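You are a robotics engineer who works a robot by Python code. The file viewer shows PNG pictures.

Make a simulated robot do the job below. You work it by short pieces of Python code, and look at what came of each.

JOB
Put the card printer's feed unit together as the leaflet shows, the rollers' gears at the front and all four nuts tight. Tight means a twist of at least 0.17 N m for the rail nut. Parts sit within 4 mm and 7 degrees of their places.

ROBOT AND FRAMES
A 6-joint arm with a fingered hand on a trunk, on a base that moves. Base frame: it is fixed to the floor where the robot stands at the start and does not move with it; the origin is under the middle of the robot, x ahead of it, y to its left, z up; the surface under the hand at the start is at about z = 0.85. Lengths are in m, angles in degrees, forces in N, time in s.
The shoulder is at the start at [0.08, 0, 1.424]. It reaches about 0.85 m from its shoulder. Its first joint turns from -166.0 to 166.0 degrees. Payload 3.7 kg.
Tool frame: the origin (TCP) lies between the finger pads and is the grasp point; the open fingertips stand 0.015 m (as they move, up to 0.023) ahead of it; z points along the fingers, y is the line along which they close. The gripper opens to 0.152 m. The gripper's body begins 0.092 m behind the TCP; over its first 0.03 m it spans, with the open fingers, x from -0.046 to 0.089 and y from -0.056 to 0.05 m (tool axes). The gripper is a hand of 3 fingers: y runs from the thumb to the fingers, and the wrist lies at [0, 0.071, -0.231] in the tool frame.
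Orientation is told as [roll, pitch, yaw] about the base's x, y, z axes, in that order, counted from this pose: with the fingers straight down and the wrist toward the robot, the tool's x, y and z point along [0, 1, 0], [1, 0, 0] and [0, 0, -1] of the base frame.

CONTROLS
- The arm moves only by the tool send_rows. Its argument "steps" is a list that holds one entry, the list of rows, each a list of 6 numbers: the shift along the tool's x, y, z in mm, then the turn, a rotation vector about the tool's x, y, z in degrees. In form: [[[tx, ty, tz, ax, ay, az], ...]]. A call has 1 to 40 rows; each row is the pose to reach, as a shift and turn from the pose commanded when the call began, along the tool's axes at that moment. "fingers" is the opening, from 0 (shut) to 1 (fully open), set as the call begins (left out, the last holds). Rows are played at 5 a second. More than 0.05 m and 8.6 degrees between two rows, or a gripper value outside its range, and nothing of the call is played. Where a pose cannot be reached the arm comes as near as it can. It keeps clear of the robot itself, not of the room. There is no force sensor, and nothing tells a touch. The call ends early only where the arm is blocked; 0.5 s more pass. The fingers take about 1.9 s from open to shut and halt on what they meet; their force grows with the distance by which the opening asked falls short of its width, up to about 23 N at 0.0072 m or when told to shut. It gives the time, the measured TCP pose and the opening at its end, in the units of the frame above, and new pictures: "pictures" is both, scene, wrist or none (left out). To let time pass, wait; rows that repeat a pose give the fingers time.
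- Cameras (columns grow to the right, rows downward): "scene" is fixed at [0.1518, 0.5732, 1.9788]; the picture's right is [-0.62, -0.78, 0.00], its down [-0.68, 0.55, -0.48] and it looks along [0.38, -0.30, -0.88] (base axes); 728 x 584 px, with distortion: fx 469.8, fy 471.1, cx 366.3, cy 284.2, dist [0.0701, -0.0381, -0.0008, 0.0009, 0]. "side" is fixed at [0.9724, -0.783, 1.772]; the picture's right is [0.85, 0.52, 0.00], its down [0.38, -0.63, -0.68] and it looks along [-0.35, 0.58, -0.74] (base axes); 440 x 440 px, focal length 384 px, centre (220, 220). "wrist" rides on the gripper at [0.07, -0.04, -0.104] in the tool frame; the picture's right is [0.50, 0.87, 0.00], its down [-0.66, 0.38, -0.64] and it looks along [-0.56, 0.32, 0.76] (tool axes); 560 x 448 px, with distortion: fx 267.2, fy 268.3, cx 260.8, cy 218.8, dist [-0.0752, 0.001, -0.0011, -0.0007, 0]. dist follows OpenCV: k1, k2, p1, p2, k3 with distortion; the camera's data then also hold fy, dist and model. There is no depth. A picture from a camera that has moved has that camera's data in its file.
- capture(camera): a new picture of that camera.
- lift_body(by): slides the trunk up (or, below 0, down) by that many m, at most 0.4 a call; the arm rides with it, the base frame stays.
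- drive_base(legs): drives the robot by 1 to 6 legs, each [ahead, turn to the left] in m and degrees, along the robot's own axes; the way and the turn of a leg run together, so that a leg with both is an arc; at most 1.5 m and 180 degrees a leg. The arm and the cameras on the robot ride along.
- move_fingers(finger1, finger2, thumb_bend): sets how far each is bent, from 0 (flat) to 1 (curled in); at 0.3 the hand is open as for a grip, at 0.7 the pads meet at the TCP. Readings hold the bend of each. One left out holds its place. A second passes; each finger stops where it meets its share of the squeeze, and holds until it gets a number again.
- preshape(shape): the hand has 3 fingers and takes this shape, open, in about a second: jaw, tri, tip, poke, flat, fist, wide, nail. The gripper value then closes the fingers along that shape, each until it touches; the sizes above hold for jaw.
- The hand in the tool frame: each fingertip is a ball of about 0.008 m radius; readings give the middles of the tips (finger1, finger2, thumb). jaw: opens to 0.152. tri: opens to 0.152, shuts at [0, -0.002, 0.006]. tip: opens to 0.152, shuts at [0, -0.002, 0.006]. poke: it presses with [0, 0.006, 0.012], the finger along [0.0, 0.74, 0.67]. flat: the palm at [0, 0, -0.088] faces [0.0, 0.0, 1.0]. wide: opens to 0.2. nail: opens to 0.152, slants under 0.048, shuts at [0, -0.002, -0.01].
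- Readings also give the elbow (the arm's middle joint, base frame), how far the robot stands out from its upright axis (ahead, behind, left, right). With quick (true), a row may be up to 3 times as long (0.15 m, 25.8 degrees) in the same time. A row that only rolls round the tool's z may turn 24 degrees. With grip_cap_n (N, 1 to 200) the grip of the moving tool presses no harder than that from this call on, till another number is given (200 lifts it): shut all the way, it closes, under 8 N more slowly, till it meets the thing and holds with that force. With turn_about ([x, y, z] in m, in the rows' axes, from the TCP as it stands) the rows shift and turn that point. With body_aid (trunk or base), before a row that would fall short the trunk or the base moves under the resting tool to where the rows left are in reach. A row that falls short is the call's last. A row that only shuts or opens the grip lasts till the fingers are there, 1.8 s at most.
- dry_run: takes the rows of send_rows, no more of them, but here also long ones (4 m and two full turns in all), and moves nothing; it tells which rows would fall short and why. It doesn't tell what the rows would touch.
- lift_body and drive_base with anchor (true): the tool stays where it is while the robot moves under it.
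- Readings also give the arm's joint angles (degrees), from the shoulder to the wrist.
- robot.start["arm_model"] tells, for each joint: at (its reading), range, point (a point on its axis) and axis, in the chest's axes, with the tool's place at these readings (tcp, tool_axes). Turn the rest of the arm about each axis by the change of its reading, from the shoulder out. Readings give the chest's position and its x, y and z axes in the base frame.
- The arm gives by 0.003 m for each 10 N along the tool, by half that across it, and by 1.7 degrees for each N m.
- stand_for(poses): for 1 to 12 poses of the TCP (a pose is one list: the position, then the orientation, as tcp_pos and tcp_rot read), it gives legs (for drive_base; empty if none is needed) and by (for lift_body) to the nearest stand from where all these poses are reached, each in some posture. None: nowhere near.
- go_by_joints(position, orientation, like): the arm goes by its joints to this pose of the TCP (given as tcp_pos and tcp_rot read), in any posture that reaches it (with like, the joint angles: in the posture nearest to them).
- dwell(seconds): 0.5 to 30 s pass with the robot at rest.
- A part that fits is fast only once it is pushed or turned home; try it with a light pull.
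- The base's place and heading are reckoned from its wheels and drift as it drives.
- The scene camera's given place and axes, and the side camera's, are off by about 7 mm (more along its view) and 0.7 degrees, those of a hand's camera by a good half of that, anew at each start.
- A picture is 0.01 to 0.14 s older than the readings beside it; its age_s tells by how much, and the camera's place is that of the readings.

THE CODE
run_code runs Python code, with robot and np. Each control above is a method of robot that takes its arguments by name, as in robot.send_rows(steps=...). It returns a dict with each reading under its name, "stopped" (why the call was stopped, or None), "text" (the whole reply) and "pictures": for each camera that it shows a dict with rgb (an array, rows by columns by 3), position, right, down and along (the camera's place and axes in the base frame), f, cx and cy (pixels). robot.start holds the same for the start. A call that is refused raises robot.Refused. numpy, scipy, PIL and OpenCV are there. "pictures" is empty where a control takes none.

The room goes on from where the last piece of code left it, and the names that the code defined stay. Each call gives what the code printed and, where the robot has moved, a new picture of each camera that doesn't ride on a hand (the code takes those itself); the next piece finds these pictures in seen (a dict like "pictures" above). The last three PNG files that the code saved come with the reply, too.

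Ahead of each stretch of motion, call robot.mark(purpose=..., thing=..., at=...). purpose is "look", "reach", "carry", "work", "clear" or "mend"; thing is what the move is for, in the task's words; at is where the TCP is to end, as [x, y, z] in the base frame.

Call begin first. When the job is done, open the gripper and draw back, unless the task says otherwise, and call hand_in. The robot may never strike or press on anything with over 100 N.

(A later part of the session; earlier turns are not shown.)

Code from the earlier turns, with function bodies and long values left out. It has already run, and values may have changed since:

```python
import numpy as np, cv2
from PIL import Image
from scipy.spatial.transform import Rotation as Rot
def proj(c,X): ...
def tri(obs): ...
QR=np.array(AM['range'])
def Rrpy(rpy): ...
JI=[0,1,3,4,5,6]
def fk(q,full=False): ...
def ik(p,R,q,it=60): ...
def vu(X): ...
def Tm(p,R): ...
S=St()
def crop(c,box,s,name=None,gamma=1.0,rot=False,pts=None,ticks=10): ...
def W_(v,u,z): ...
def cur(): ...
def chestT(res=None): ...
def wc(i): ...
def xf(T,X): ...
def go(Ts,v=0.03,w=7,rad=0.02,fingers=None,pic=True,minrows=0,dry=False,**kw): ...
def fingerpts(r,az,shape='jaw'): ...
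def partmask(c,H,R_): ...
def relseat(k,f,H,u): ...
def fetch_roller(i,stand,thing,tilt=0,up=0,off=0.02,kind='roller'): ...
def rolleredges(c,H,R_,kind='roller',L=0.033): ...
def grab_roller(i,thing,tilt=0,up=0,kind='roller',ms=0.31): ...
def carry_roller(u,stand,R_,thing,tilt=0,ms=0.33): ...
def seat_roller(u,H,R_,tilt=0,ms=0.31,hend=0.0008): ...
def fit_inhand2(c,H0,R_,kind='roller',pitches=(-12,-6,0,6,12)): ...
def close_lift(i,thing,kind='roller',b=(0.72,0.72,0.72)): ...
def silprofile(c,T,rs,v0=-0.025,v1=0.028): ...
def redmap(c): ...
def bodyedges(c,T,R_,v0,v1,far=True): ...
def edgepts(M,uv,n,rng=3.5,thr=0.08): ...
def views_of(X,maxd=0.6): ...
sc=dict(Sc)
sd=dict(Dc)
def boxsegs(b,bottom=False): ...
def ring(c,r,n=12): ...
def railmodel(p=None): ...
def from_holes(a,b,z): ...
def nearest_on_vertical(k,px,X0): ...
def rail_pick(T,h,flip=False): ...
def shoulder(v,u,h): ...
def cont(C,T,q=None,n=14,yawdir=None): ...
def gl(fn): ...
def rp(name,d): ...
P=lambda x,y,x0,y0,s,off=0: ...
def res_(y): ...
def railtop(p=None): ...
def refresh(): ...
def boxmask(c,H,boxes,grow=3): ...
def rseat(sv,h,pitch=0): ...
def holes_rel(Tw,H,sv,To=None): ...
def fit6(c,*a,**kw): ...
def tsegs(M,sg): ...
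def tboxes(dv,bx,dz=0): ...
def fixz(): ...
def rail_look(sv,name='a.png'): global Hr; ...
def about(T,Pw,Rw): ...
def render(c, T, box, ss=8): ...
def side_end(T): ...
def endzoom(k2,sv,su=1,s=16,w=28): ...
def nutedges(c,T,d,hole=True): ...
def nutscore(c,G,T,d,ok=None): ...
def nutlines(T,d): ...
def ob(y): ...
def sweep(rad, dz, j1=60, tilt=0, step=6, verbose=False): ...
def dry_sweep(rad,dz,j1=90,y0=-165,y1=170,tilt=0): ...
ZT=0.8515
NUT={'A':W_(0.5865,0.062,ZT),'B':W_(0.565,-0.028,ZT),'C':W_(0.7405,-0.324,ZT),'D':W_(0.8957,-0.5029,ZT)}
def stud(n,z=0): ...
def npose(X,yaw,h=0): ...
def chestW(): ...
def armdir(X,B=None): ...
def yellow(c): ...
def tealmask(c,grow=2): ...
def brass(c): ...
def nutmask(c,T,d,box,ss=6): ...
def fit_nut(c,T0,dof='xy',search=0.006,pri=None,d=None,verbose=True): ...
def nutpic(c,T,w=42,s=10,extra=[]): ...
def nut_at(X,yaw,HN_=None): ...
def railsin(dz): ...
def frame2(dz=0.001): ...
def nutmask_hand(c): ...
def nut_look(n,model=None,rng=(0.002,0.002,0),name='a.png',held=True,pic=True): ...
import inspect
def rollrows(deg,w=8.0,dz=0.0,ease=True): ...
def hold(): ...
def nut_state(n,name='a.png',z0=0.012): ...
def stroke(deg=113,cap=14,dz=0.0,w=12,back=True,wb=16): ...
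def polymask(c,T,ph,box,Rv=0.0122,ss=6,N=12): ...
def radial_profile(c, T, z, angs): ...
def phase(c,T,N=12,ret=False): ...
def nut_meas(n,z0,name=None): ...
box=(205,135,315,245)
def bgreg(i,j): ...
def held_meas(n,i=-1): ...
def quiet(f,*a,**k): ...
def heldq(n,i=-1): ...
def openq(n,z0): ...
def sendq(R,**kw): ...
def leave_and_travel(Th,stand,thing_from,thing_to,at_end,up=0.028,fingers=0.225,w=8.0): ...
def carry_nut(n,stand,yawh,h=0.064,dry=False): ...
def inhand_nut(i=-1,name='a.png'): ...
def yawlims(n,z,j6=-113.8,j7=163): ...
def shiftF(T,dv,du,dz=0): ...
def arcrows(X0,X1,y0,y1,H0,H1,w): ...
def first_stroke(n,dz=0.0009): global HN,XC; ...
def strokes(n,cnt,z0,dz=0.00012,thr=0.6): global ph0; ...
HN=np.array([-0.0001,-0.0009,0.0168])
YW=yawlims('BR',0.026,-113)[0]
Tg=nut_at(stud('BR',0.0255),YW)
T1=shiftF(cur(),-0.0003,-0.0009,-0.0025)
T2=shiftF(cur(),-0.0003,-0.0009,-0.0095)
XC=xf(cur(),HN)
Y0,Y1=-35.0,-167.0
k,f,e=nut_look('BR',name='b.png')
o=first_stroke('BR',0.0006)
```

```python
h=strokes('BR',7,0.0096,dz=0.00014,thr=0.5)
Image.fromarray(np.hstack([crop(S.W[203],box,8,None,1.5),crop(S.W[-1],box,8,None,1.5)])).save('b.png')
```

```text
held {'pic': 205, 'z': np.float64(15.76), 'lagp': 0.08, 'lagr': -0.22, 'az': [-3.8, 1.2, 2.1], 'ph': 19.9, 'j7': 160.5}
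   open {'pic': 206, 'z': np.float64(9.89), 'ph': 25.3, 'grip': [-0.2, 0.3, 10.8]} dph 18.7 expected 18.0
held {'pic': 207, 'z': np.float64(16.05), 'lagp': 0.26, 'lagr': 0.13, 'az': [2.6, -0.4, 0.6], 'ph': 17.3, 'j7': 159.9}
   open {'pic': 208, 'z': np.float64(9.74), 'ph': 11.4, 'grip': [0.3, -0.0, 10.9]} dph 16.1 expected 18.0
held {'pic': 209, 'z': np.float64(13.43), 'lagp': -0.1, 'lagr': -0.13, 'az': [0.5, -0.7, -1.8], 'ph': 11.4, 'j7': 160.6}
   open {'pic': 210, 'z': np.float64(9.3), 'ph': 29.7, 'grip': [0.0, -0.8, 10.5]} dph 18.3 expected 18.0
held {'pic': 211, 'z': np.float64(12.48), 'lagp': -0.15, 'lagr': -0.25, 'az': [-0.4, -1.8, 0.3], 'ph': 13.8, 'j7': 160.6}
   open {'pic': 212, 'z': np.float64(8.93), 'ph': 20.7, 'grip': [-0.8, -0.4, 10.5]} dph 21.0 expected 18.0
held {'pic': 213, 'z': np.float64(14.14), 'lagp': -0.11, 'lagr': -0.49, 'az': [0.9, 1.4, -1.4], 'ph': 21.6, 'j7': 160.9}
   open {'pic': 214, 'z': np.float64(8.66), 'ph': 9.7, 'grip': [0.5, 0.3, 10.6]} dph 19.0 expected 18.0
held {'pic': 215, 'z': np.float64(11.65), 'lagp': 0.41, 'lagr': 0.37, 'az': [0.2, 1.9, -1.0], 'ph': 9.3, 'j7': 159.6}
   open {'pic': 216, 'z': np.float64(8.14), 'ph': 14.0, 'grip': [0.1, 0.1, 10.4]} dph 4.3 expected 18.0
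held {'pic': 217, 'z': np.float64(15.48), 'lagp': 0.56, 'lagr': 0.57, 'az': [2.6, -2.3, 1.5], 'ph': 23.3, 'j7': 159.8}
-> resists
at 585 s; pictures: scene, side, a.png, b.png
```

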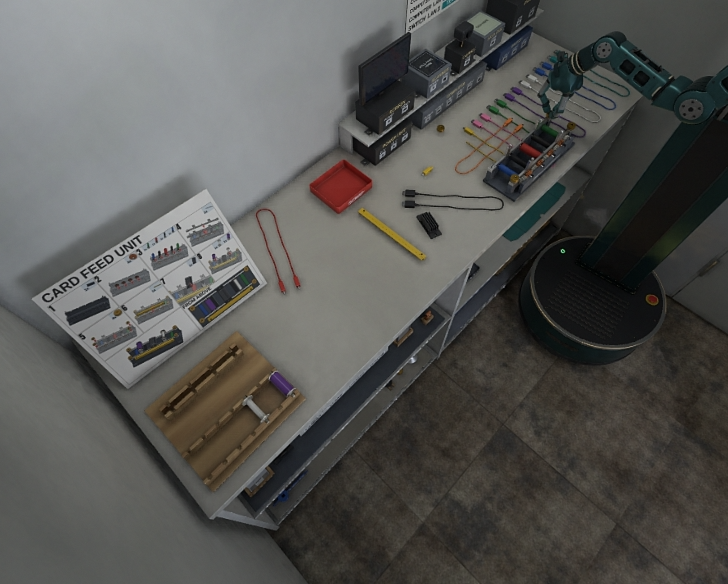

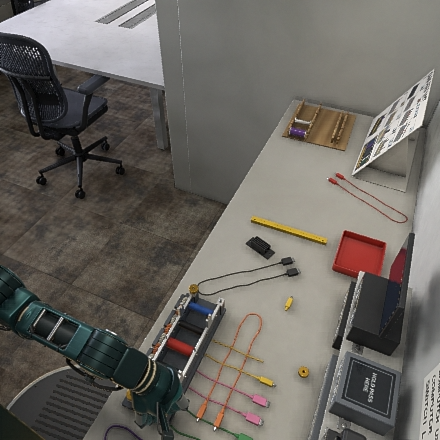

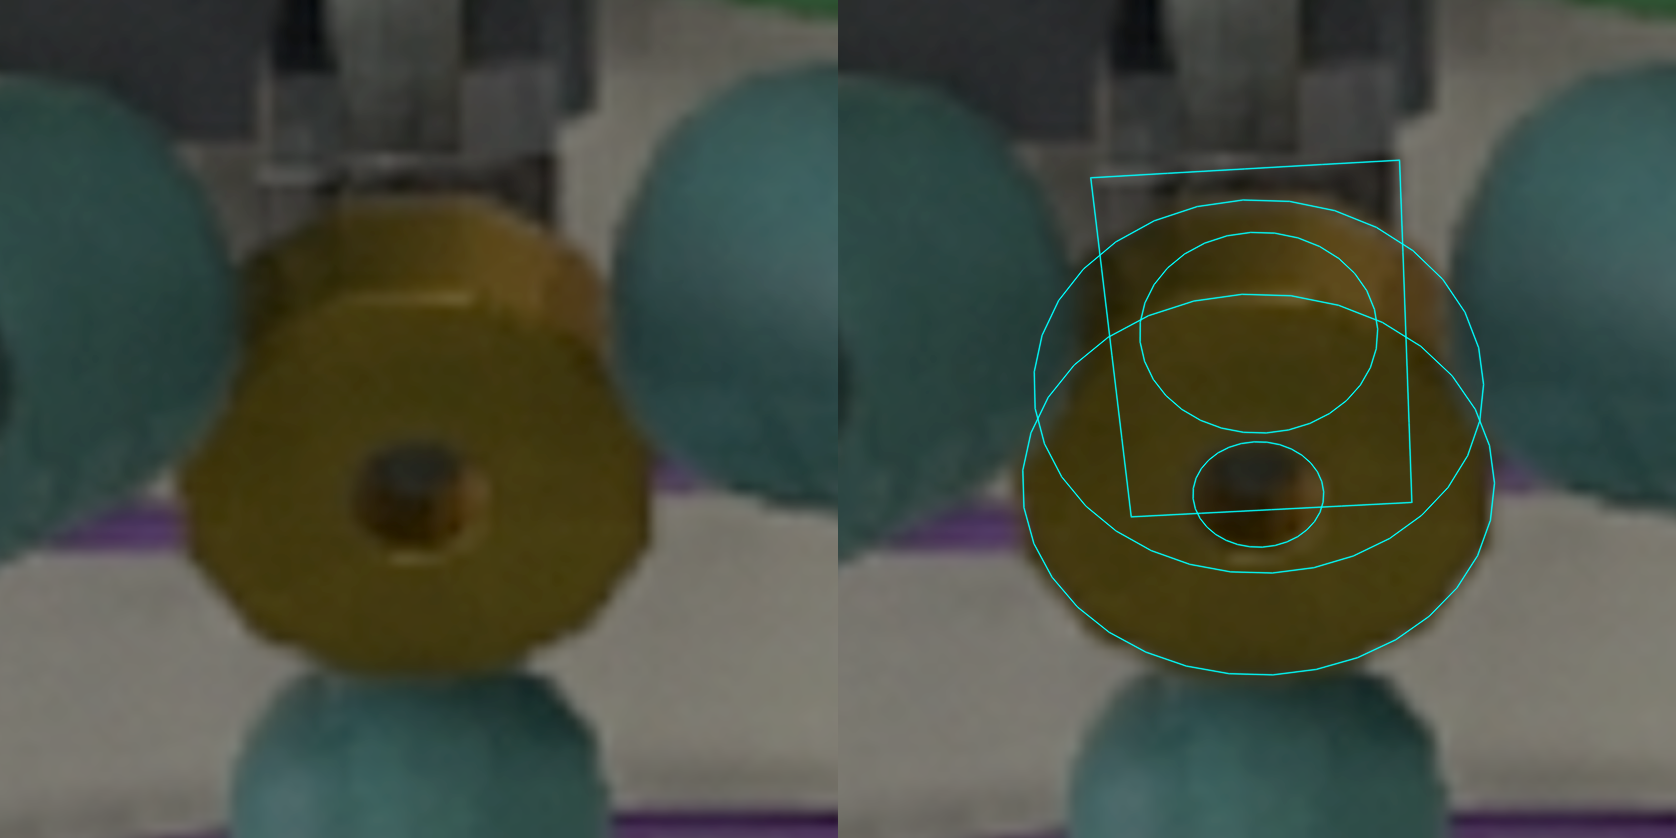

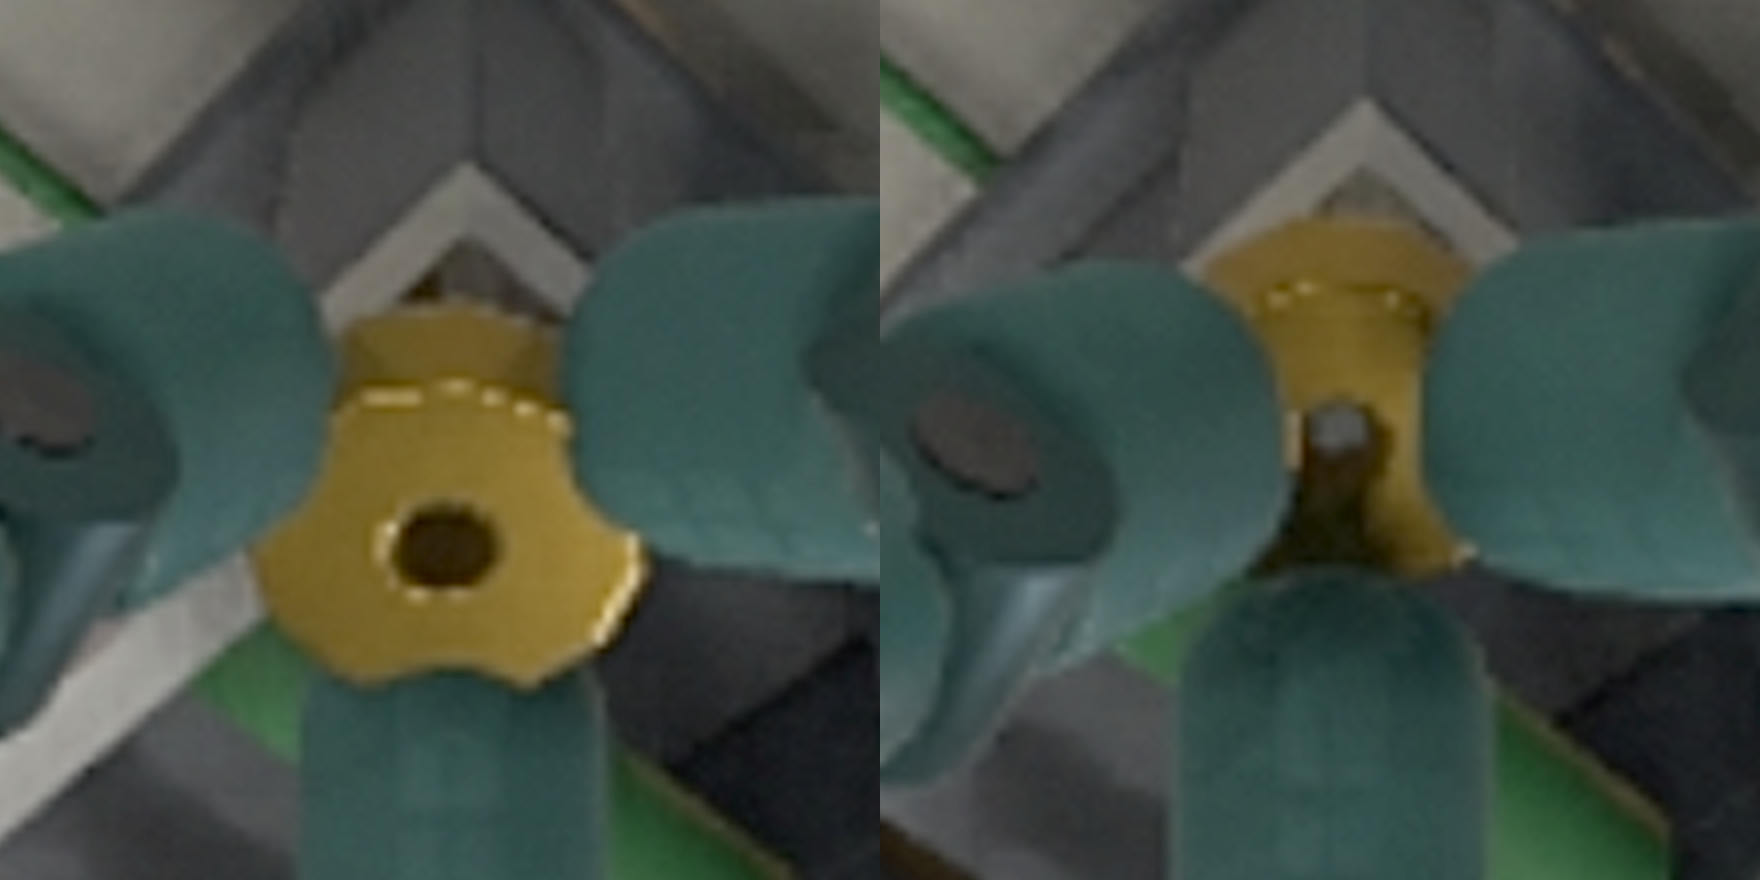

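```python
print(S.last['text'])
for i in range(211,218):
    c=S.W[i]; print(i,np.round((c['relfk'][:3,3]-c['relcmd'][:3,3])*1e3,1),np.round((c['relcam'][:3,3]-c['relcmd'][:3,3])*1e3,1),np.round(np.hypot(c['tips'][:,0],c['tips'][:,1])*1e3,1),np.round(c['tips'][:,2]*1e3,1))
Image.fromarray(np.hstack([crop(S.W[213],box,8,None,1.5),crop(S.W[215],box,8,None,1.5)])).save('b.png')
crop(S.W[217],(0,0,560,448),2.5,'a.png',1.5);
```

```text
time_s: 585.5
tcp_pos: [0.7355, -0.572, 0.9371]
tcp_rot: [-0.5, 0.6, -157.0]
opening: 0.0205
shape: tri
bend: [0.67, 0.69, 0.66]
fingertips: [[0.013, 0.0083, 0.0038], [-0.0103, 0.0065, 0.0039], [0.0003, -0.0118, 0.0026]]
joint angles: [100.0, 14.1, 0.0, 85.9, 13.6, -61.8, 159.8]
elbow: [0.4063, -0.6256, 1.1576]
joints allow a turn about the tool's z of: [0.0, -150.0]
trunk travel left (down, up): [-0.838, 0.002]
robot x, y, heading: [0.3133, -0.7138, 105.1]
stands out: [0.268, 0.268, 0.304, 0.515]
chest position: [0.3097, -0.713, 1.477]
chest axes: [[-0.2582, 0.9661, 0.0002], [-0.9661, -0.2582, -0.0025], [-0.0023, -0.0008, 1.0]]
211 [-0.3  0.6  1.7] [-0.7 -2.6  1.6] [16.8 18.  17.4] [6.  6.3 6.1]
212 [-0.5  1.2  2.8] [-0.4  0.1  1.7] [23.8 23.7 24.1] [5.9 6.1 6.2]
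213 [ 0.  -0.3  2.1] [ 1.1 -0.   1.5] [17.1 15.5 16.6] [6.7 4.8 5.2]
214 [ 0.6 -0.4  3.3] [0.3 0.7 1.7] [23.1 23.2 22.8] [5.3 5.6 5.6]
215 [-2.1  0.4  2.7] [-1.5  0.2  0.8] [14.9 18.9 16.9] [5.  5.5 4.2]
216 [0.2 0.4 2.5] [-0.9 -0.2  1.9] [19.3 20.6 19.8] [5.  5.9 4.3]
217 [ 1.5 -0.5  8.3] [0.9 0.3 7.6] [15.4 12.2 11.8] [3.8 3.9 2.6]
at 585 s; pictures: b.png, a.png
```

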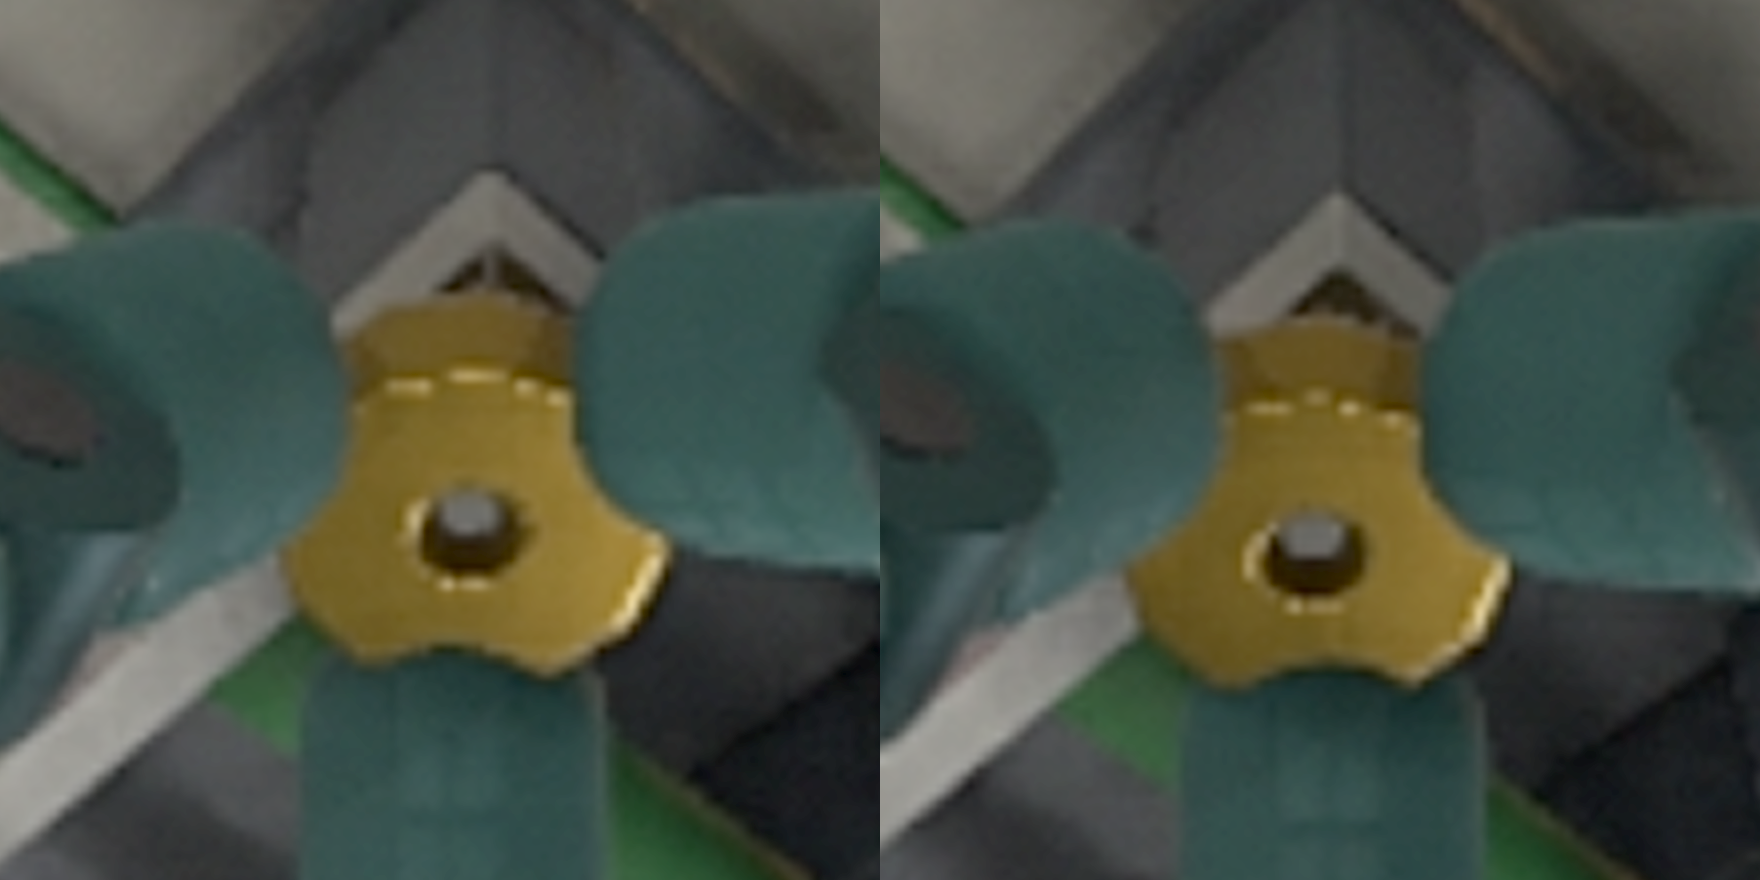

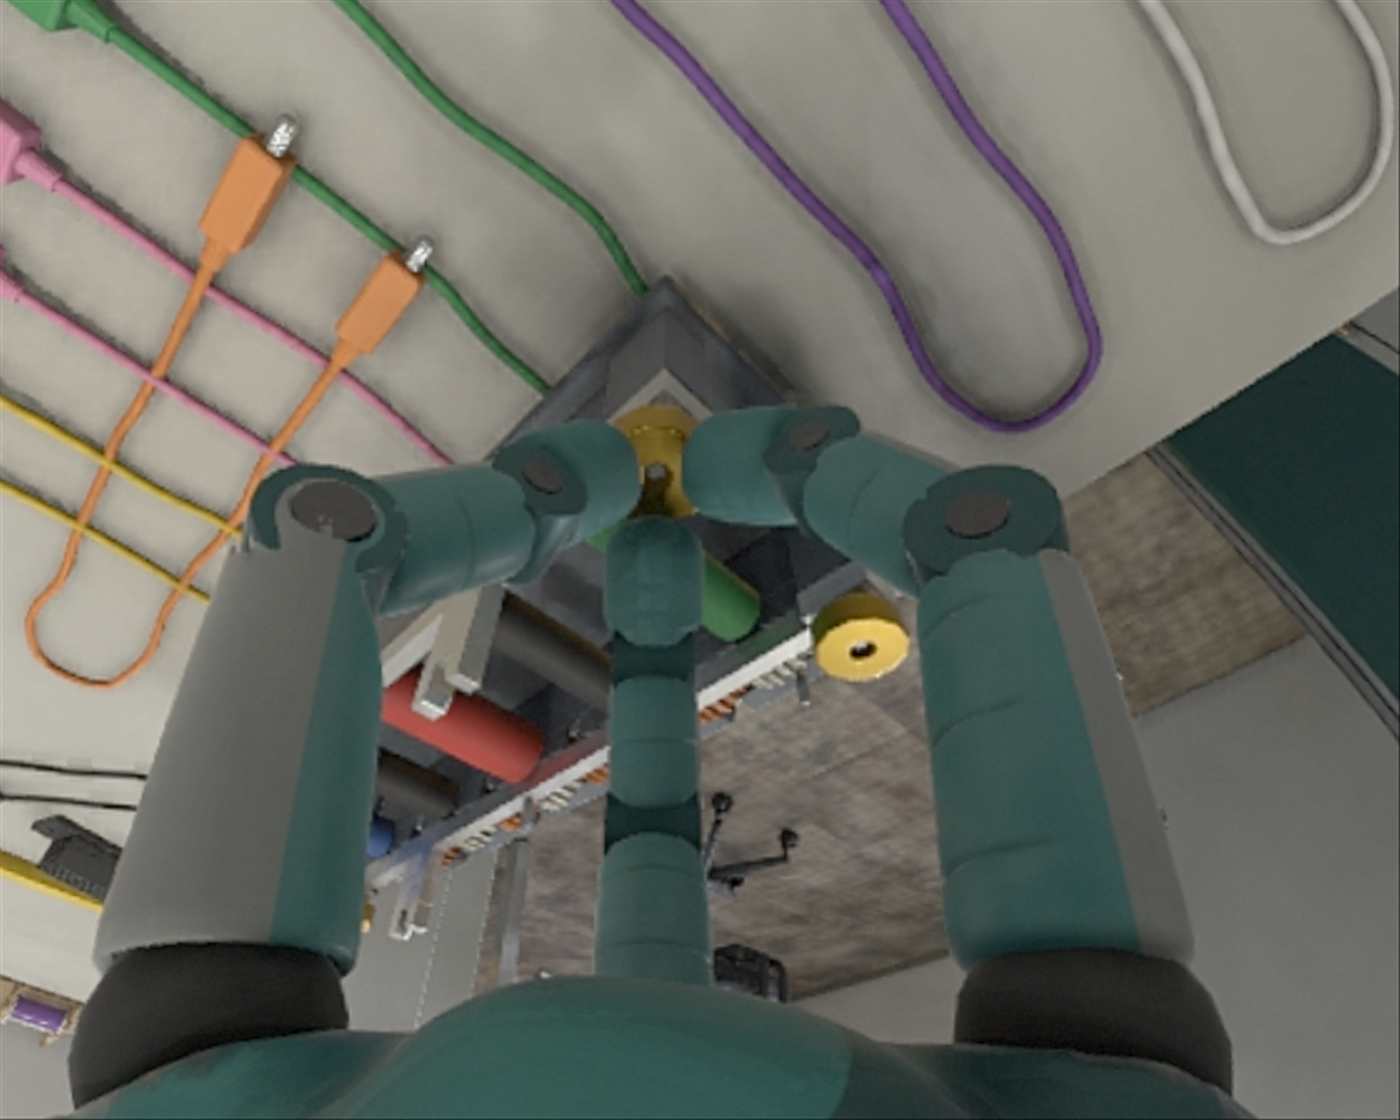

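```python
T0=cur(); Tup=T0.copy(); Tup[2,3]+=0.004
R=[Tup,Tup]+[T0@Tm([0,0,-0.004*(1-t)+0.0008*t],Rot.from_euler('z',-45*s,degrees=True).as_matrix()) for s,t in zip([0.09,0.27,0.45,0.63,0.81,0.93,1.0],[0.1,0.3,0.55,0.8,0.95,1,1])]
sendq(R,fingers=0.235); o=openq('BR',0.009); print(o,S.last['fingertips'],S.last['opening'])
Image.fromarray(crop(S.W[-1],box,8,None,1.5)).save('b.png')
```

```text
{'pic': 218, 'z': np.float64(11.99), 'ph': 24.5, 'grip': [-3.2, 0.4, 8.6]} [[0.0224, 0.0137, 0.0066], [-0.0221, 0.0139, 0.006], [0.0, -0.0261, 0.0067]] 0.035
at 588 s; pictures: scene, side, a.png, b.png
```

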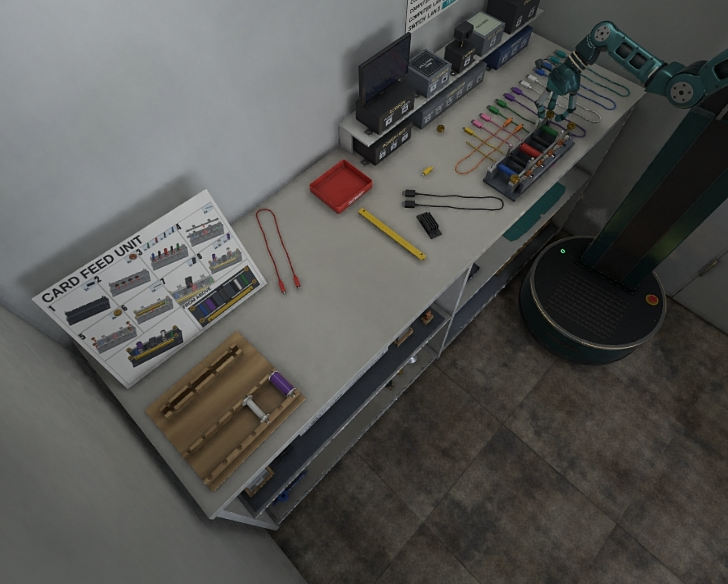

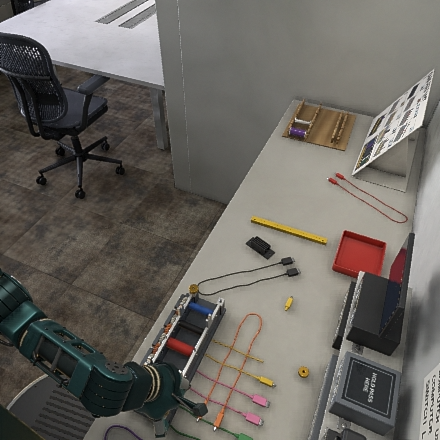

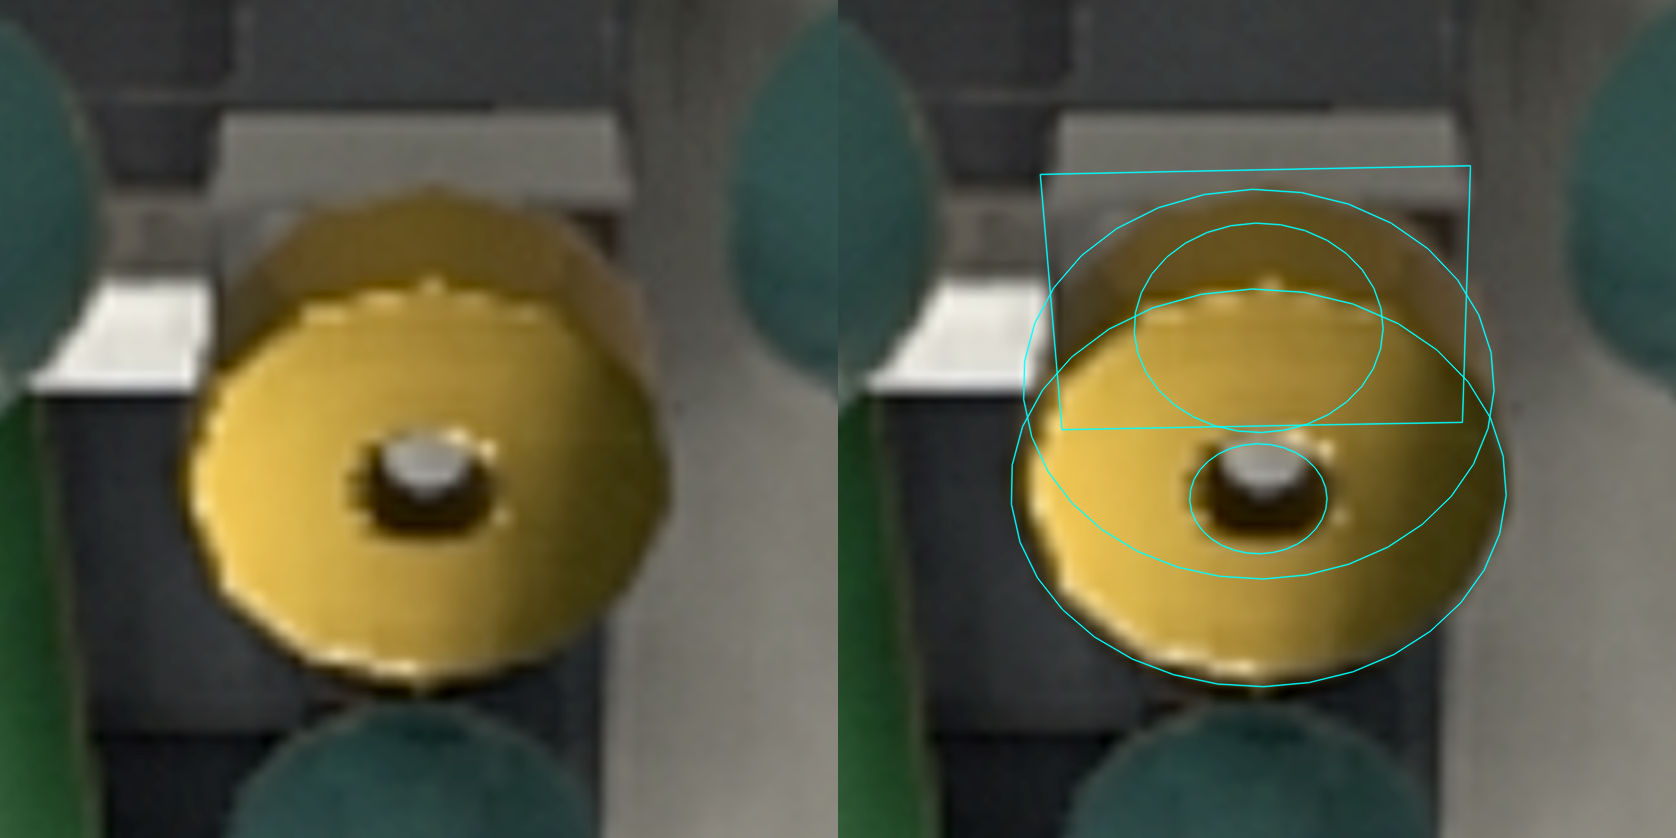

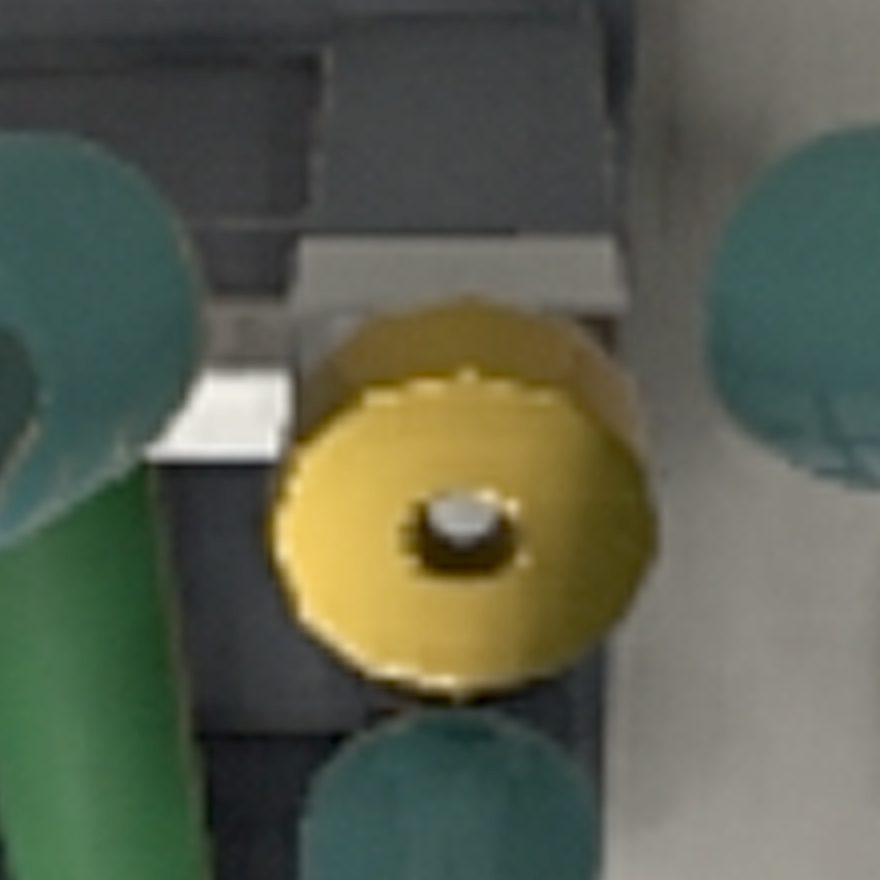

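```python
sendq(hold()+rollrows(45,10),fingers=0,grip_cap_n=200); h=heldq('BR'); print('held',h)
c=S.W[-1]; print(np.round((c['relfk'][:3,3]-c['relcmd'][:3,3])*1e3,1),np.round(np.hypot(c['tips'][:,0],c['tips'][:,1])*1e3,1))
Image.fromarray(np.hstack([crop(S.W[217],box,8,None,1.5),crop(S.W[-1],box,8,None,1.5)])).save('b.png')
```

```text
held {'pic': 219, 'z': np.float64(14.09), 'lagp': 0.94, 'lagr': 0.69, 'az': [-1.1, 2.1, -0.4], 'ph': 18.7, 'j7': 159.5}
[ 0.8 -0.4  2.9] [17.6 15.6 16.1]
at 590 s; pictures: scene, side, b.png
```

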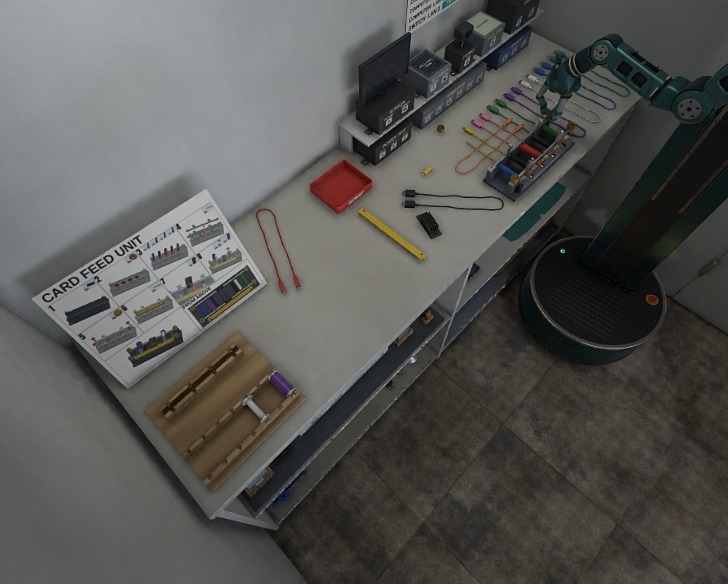

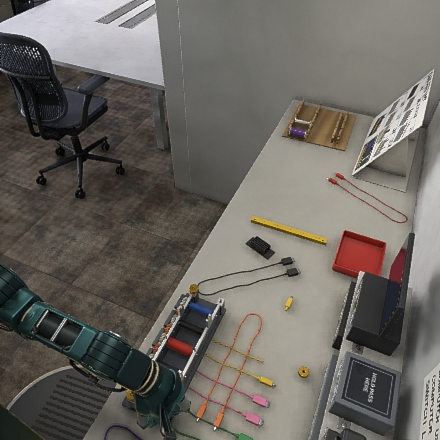

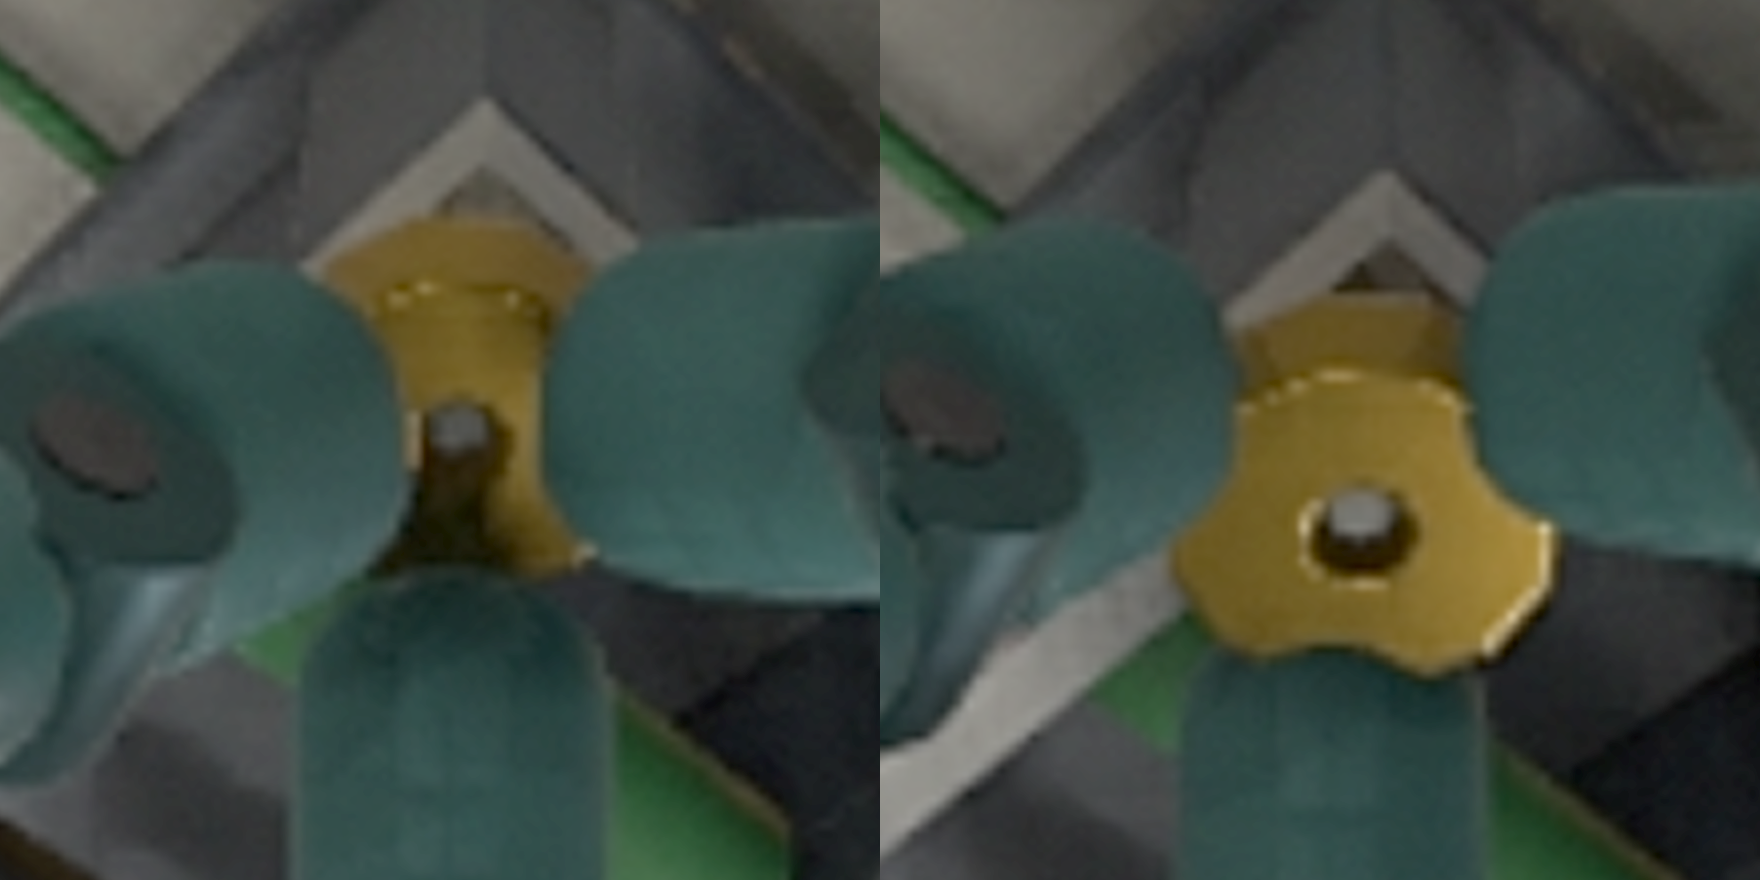

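```python
sc['rgb']=robot.capture(camera='scene')['pictures']['scene']['rgb']; sd['rgb']=robot.capture(camera='side')['pictures']['side']['rgb']
XD=NUT['D']
G=[np.array([W_(v,u,z) for u in np.linspace(-0.8,-0.15,12)]) for v,z in ((0.943,ZT),)]
uv=proj(sc,XD); crop(sc,(uv[0]-110,uv[1]-120,uv[0]+110,uv[1]+80),6,'a.png',1.6,pts=G+[XD])
uv=proj(sd,XD); crop(sd,(uv[0]-80,uv[1]-110,uv[0]+136,uv[1]+68),6,'b.png',1.6,pts=G+[XD])
for i,c in enumerate(S.W):
    try: k=wc(i)
    except Exception as ex: continue
    d=XD-k['position']
    if d@k['along']/np.linalg.norm(d)>0.55:
        uv=proj(k,XD)
        if 10<uv[0]<550 and 10<uv[1]<438: print(i,np.round(uv),round(np.linalg.norm(d),2),end=' | ')
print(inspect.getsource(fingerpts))
```

```text
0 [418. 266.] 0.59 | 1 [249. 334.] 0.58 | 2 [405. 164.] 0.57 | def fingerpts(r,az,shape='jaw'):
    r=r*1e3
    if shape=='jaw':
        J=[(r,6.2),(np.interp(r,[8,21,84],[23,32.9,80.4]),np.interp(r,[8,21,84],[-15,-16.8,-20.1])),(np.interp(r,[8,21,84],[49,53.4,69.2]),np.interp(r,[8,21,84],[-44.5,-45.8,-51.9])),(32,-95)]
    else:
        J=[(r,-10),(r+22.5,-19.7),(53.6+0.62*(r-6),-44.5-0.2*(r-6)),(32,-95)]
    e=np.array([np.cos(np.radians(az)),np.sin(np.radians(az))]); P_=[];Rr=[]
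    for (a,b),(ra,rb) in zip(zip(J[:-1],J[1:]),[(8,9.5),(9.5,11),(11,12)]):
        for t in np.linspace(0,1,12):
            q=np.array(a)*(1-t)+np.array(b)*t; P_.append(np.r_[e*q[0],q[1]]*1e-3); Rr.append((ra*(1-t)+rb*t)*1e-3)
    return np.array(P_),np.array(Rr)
at 590 s; pictures: a.png, b.png
```

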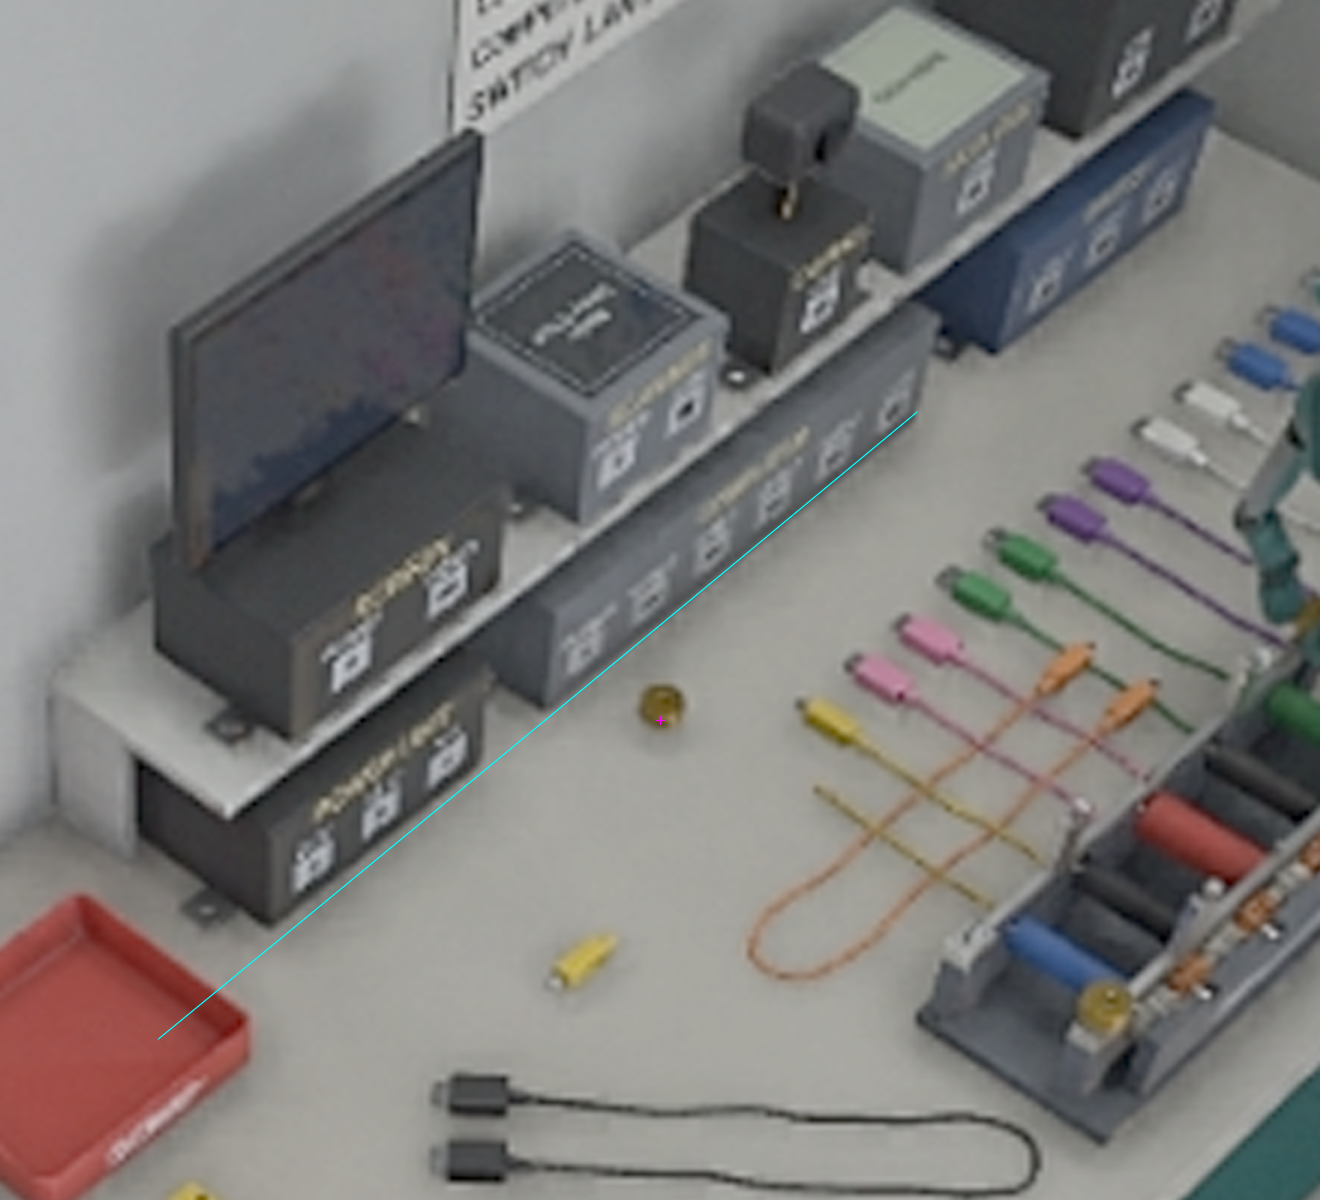

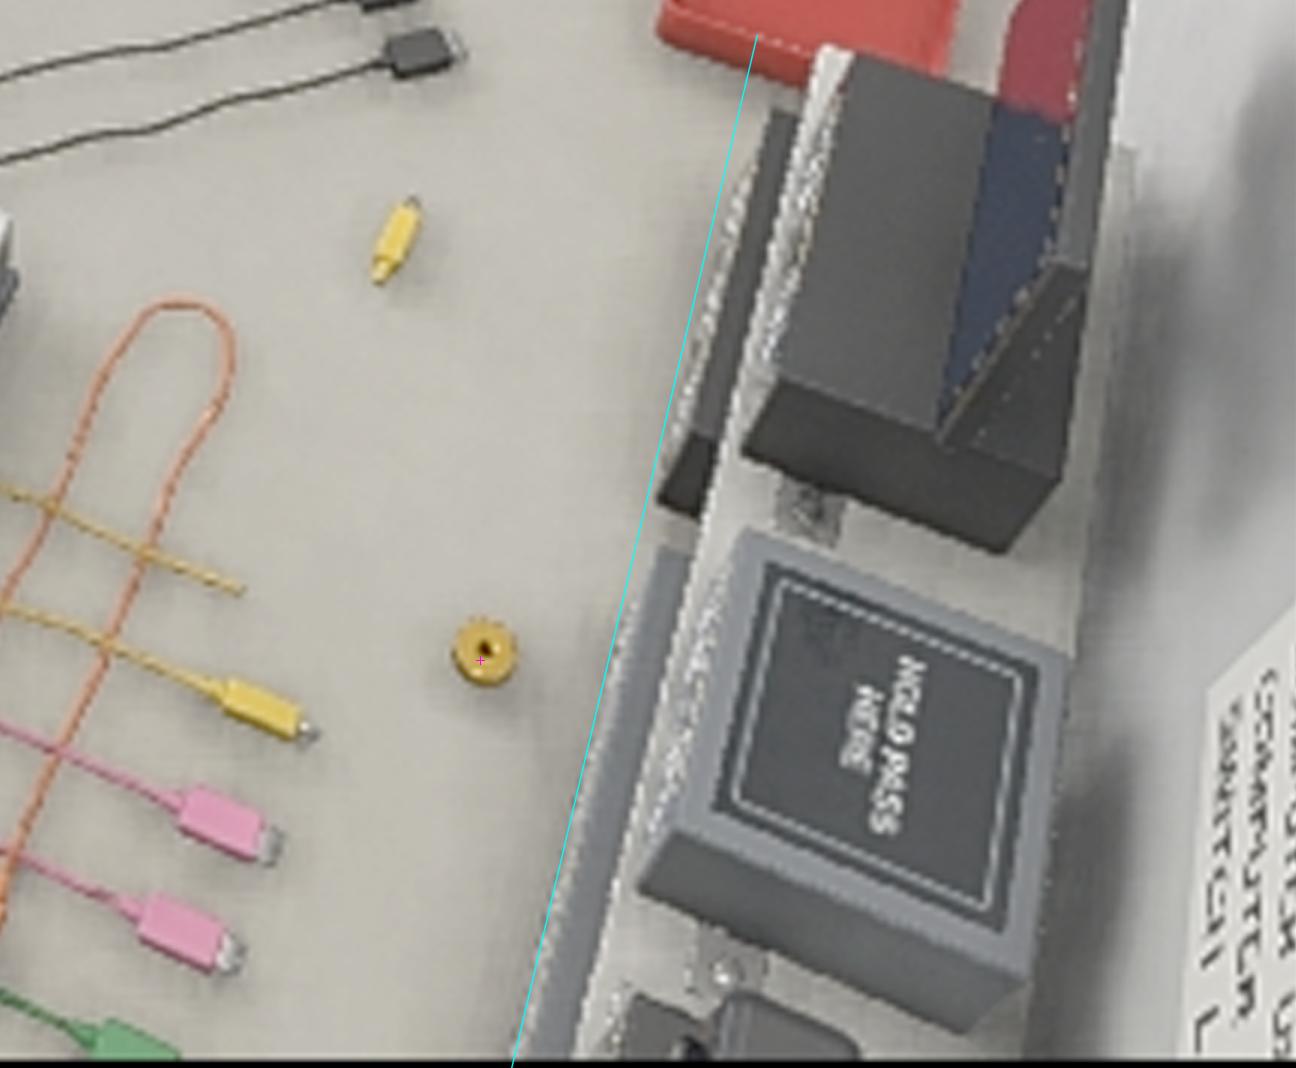

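```python
o1=proj(sc,XD)-[110,120]; o2=proj(sd,XD)-[80,110]
pairs={'shelf FL':((228,808),(825,47)),'screen FLT':((297,640),(853,57)),'screen FRT':((510,487),(785,377)),'screen FRB':((500,585),(745,452)),'scan FLT':((587,415),(745,533)),'scan FRT':((728,320),(680,828)),'scan FRB':((712,428),(640,885)),'comp FLT':((548,620),(663,548)),'power FRT':((487,675),(697,432)),'power FRB':((483,765),(658,498)),'monitor':((478,133),(1070,262)),'nut top':((662,700),(485,650))}
for n_,(a,b) in pairs.items():
    try: r=tri([(sc,o1+np.array(a)/6),(sd,o2+np.array(b)/6)])
    except Exception as ex: r=tri([sc,sd],[o1+np.array(a)/6,o2+np.array(b)/6])
    X=r[0] if isinstance(r,tuple) else r
    print(n_,vu(X), r[1] if isinstance(r,tuple) else '')
```

```text
shelf FL [ 0.9617 -0.2231  0.9458] [array([-0.2, -0.1]), array([-0.3,  0.1])]
screen FLT [ 0.9651 -0.2776  1.0115] [array([0.1, 0. ]), array([ 0.1, -0. ])]
screen FRT [ 0.9623 -0.4307  1.0099] [array([-0.5, -0.3]), array([-0.8,  0.1])]
screen FRB [ 0.9624 -0.4306  0.9503] [array([-0.4, -0.3]), array([-0.7,  0.1])]
scan FLT [ 0.9624 -0.495   1.0122] [array([0.5, 0.3]), array([ 0.8, -0.1])]
scan FRT [ 0.9587 -0.6012  1.0111] [array([-0.3, -0.2]), array([-0.6,  0. ])]
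scan FRB [ 0.9577 -0.5998  0.949 ] [array([-0.6, -0.3]), array([-1.1,  0. ])]
comp FLT [ 0.9478 -0.4609  0.9154] [array([0.3, 0.2]), array([ 0.5, -0. ])]
power FRT [ 0.9483 -0.4085  0.9145] [array([-0.4, -0.2]), array([-0.6,  0.1])]
power FRB [ 0.9458 -0.4091  0.8539] [array([-0.4, -0.2]), array([-0.6,  0. ])]
monitor [ 1.0148 -0.4516  1.159 ] [array([-0.1, -0.1]), array([-0.2,  0. ])]
nut top [ 0.8964 -0.5037  0.8643] [array([0.2, 0.1]), array([ 0.2, -0. ])]
at 590 s; pictures: none, as the robot has not moved
```

```python
print(QR[JI]); 
p,R_,ps,axs=fk(np.array(S.last['joint angles'],float),True); print('j7 axis in tool',np.round(R_.T@axs[-1],3),'joint pts',np.round(ps,3))
zt=stud('BL',0.0098)[2]+0.0163-1.4775
for rad in np.arange(0.41,0.461,0.005):
    a=-90; P_=np.array([0.08+rad*np.cos(np.radians(a)),rad*np.sin(np.radians(a)),zt]); q,e=ik(P_,Rrpy([0,0,a-110]),[100,30,0,70,35,-90,110],300); Q=[];E=0
    for y in np.arange(-110,111,5):
        q,e=ik(P_,Rrpy([0,0,a+y]),q,100); Q.append(q[JI]); E=max(E,e)
    Q=np.array(Q); print(round(rad,3),'err %.4f'%E,'min j4',round(Q[:,2].min(),1),'min j6',round(Q[:,4].min(),1),'at yaw0',np.round(Q[22]))
```

```text
[[-164.  164.]
 [ -66.  124.]
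 [   2.  147.]
 [-164.  164.]
 [-115.   55.]
 [-172.  172.]]
j7 axis in tool [ 0.    -0.643  0.766] joint pts [[ 0.08   0.     0.098]
 [ 0.08   0.     0.   ]
 [ 0.06  -0.116 -0.322]
 [ 0.045 -0.203 -0.344]
 [ 0.015 -0.376 -0.317]
 [ 0.021 -0.421 -0.371]]
0.41 err 0.0731 min j4 51.2 min j6 -115.0 at yaw0 [  90.   35.   51.    0. -115.    0.]
0.415 err 0.0632 min j4 48.3 min j6 -115.0 at yaw0 [  90.   36.   48.    0. -115.    0.]
0.42 err 0.0525 min j4 45.2 min j6 -115.0 at yaw0 [  90.   38.   45.    0. -115.    0.]
0.425 err 0.0408 min j4 41.8 min j6 -115.0 at yaw0 [  90.   39.   42.    0. -115.    0.]
0.43 err 0.0278 min j4 38.1 min j6 -115.0 at yaw0 [  90.   41.   38.    0. -115.    0.]
0.435 err 0.0127 min j4 33.7 min j6 -115.0 at yaw0 [  90.   43.   34.    0. -115.    0.]
0.44 err 0.0000 min j4 28.4 min j6 -114.4 at yaw0 [  90.   46.   28.   -0. -114.    0.]
0.445 err 0.0000 min j4 19.3 min j6 -112.0 at yaw0 [  90.   50.   19.   -0. -109.    0.]
0.45 err 0.8760 min j4 2.0 min j6 -115.0 at yaw0 [  90.   49.   23.   -0. -111.    0.]
0.455 err 0.8552 min j4 2.0 min j6 -115.0 at yaw0 [  90.   50.   19.   -0. -110.    0.]
0.46 err 0.0288 min j4 15.0 min j6 -109.8 at yaw0 [  90.   51.   19.   -0. -110.    0.]
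at 590 s; pictures: none, as the robot has not moved
```

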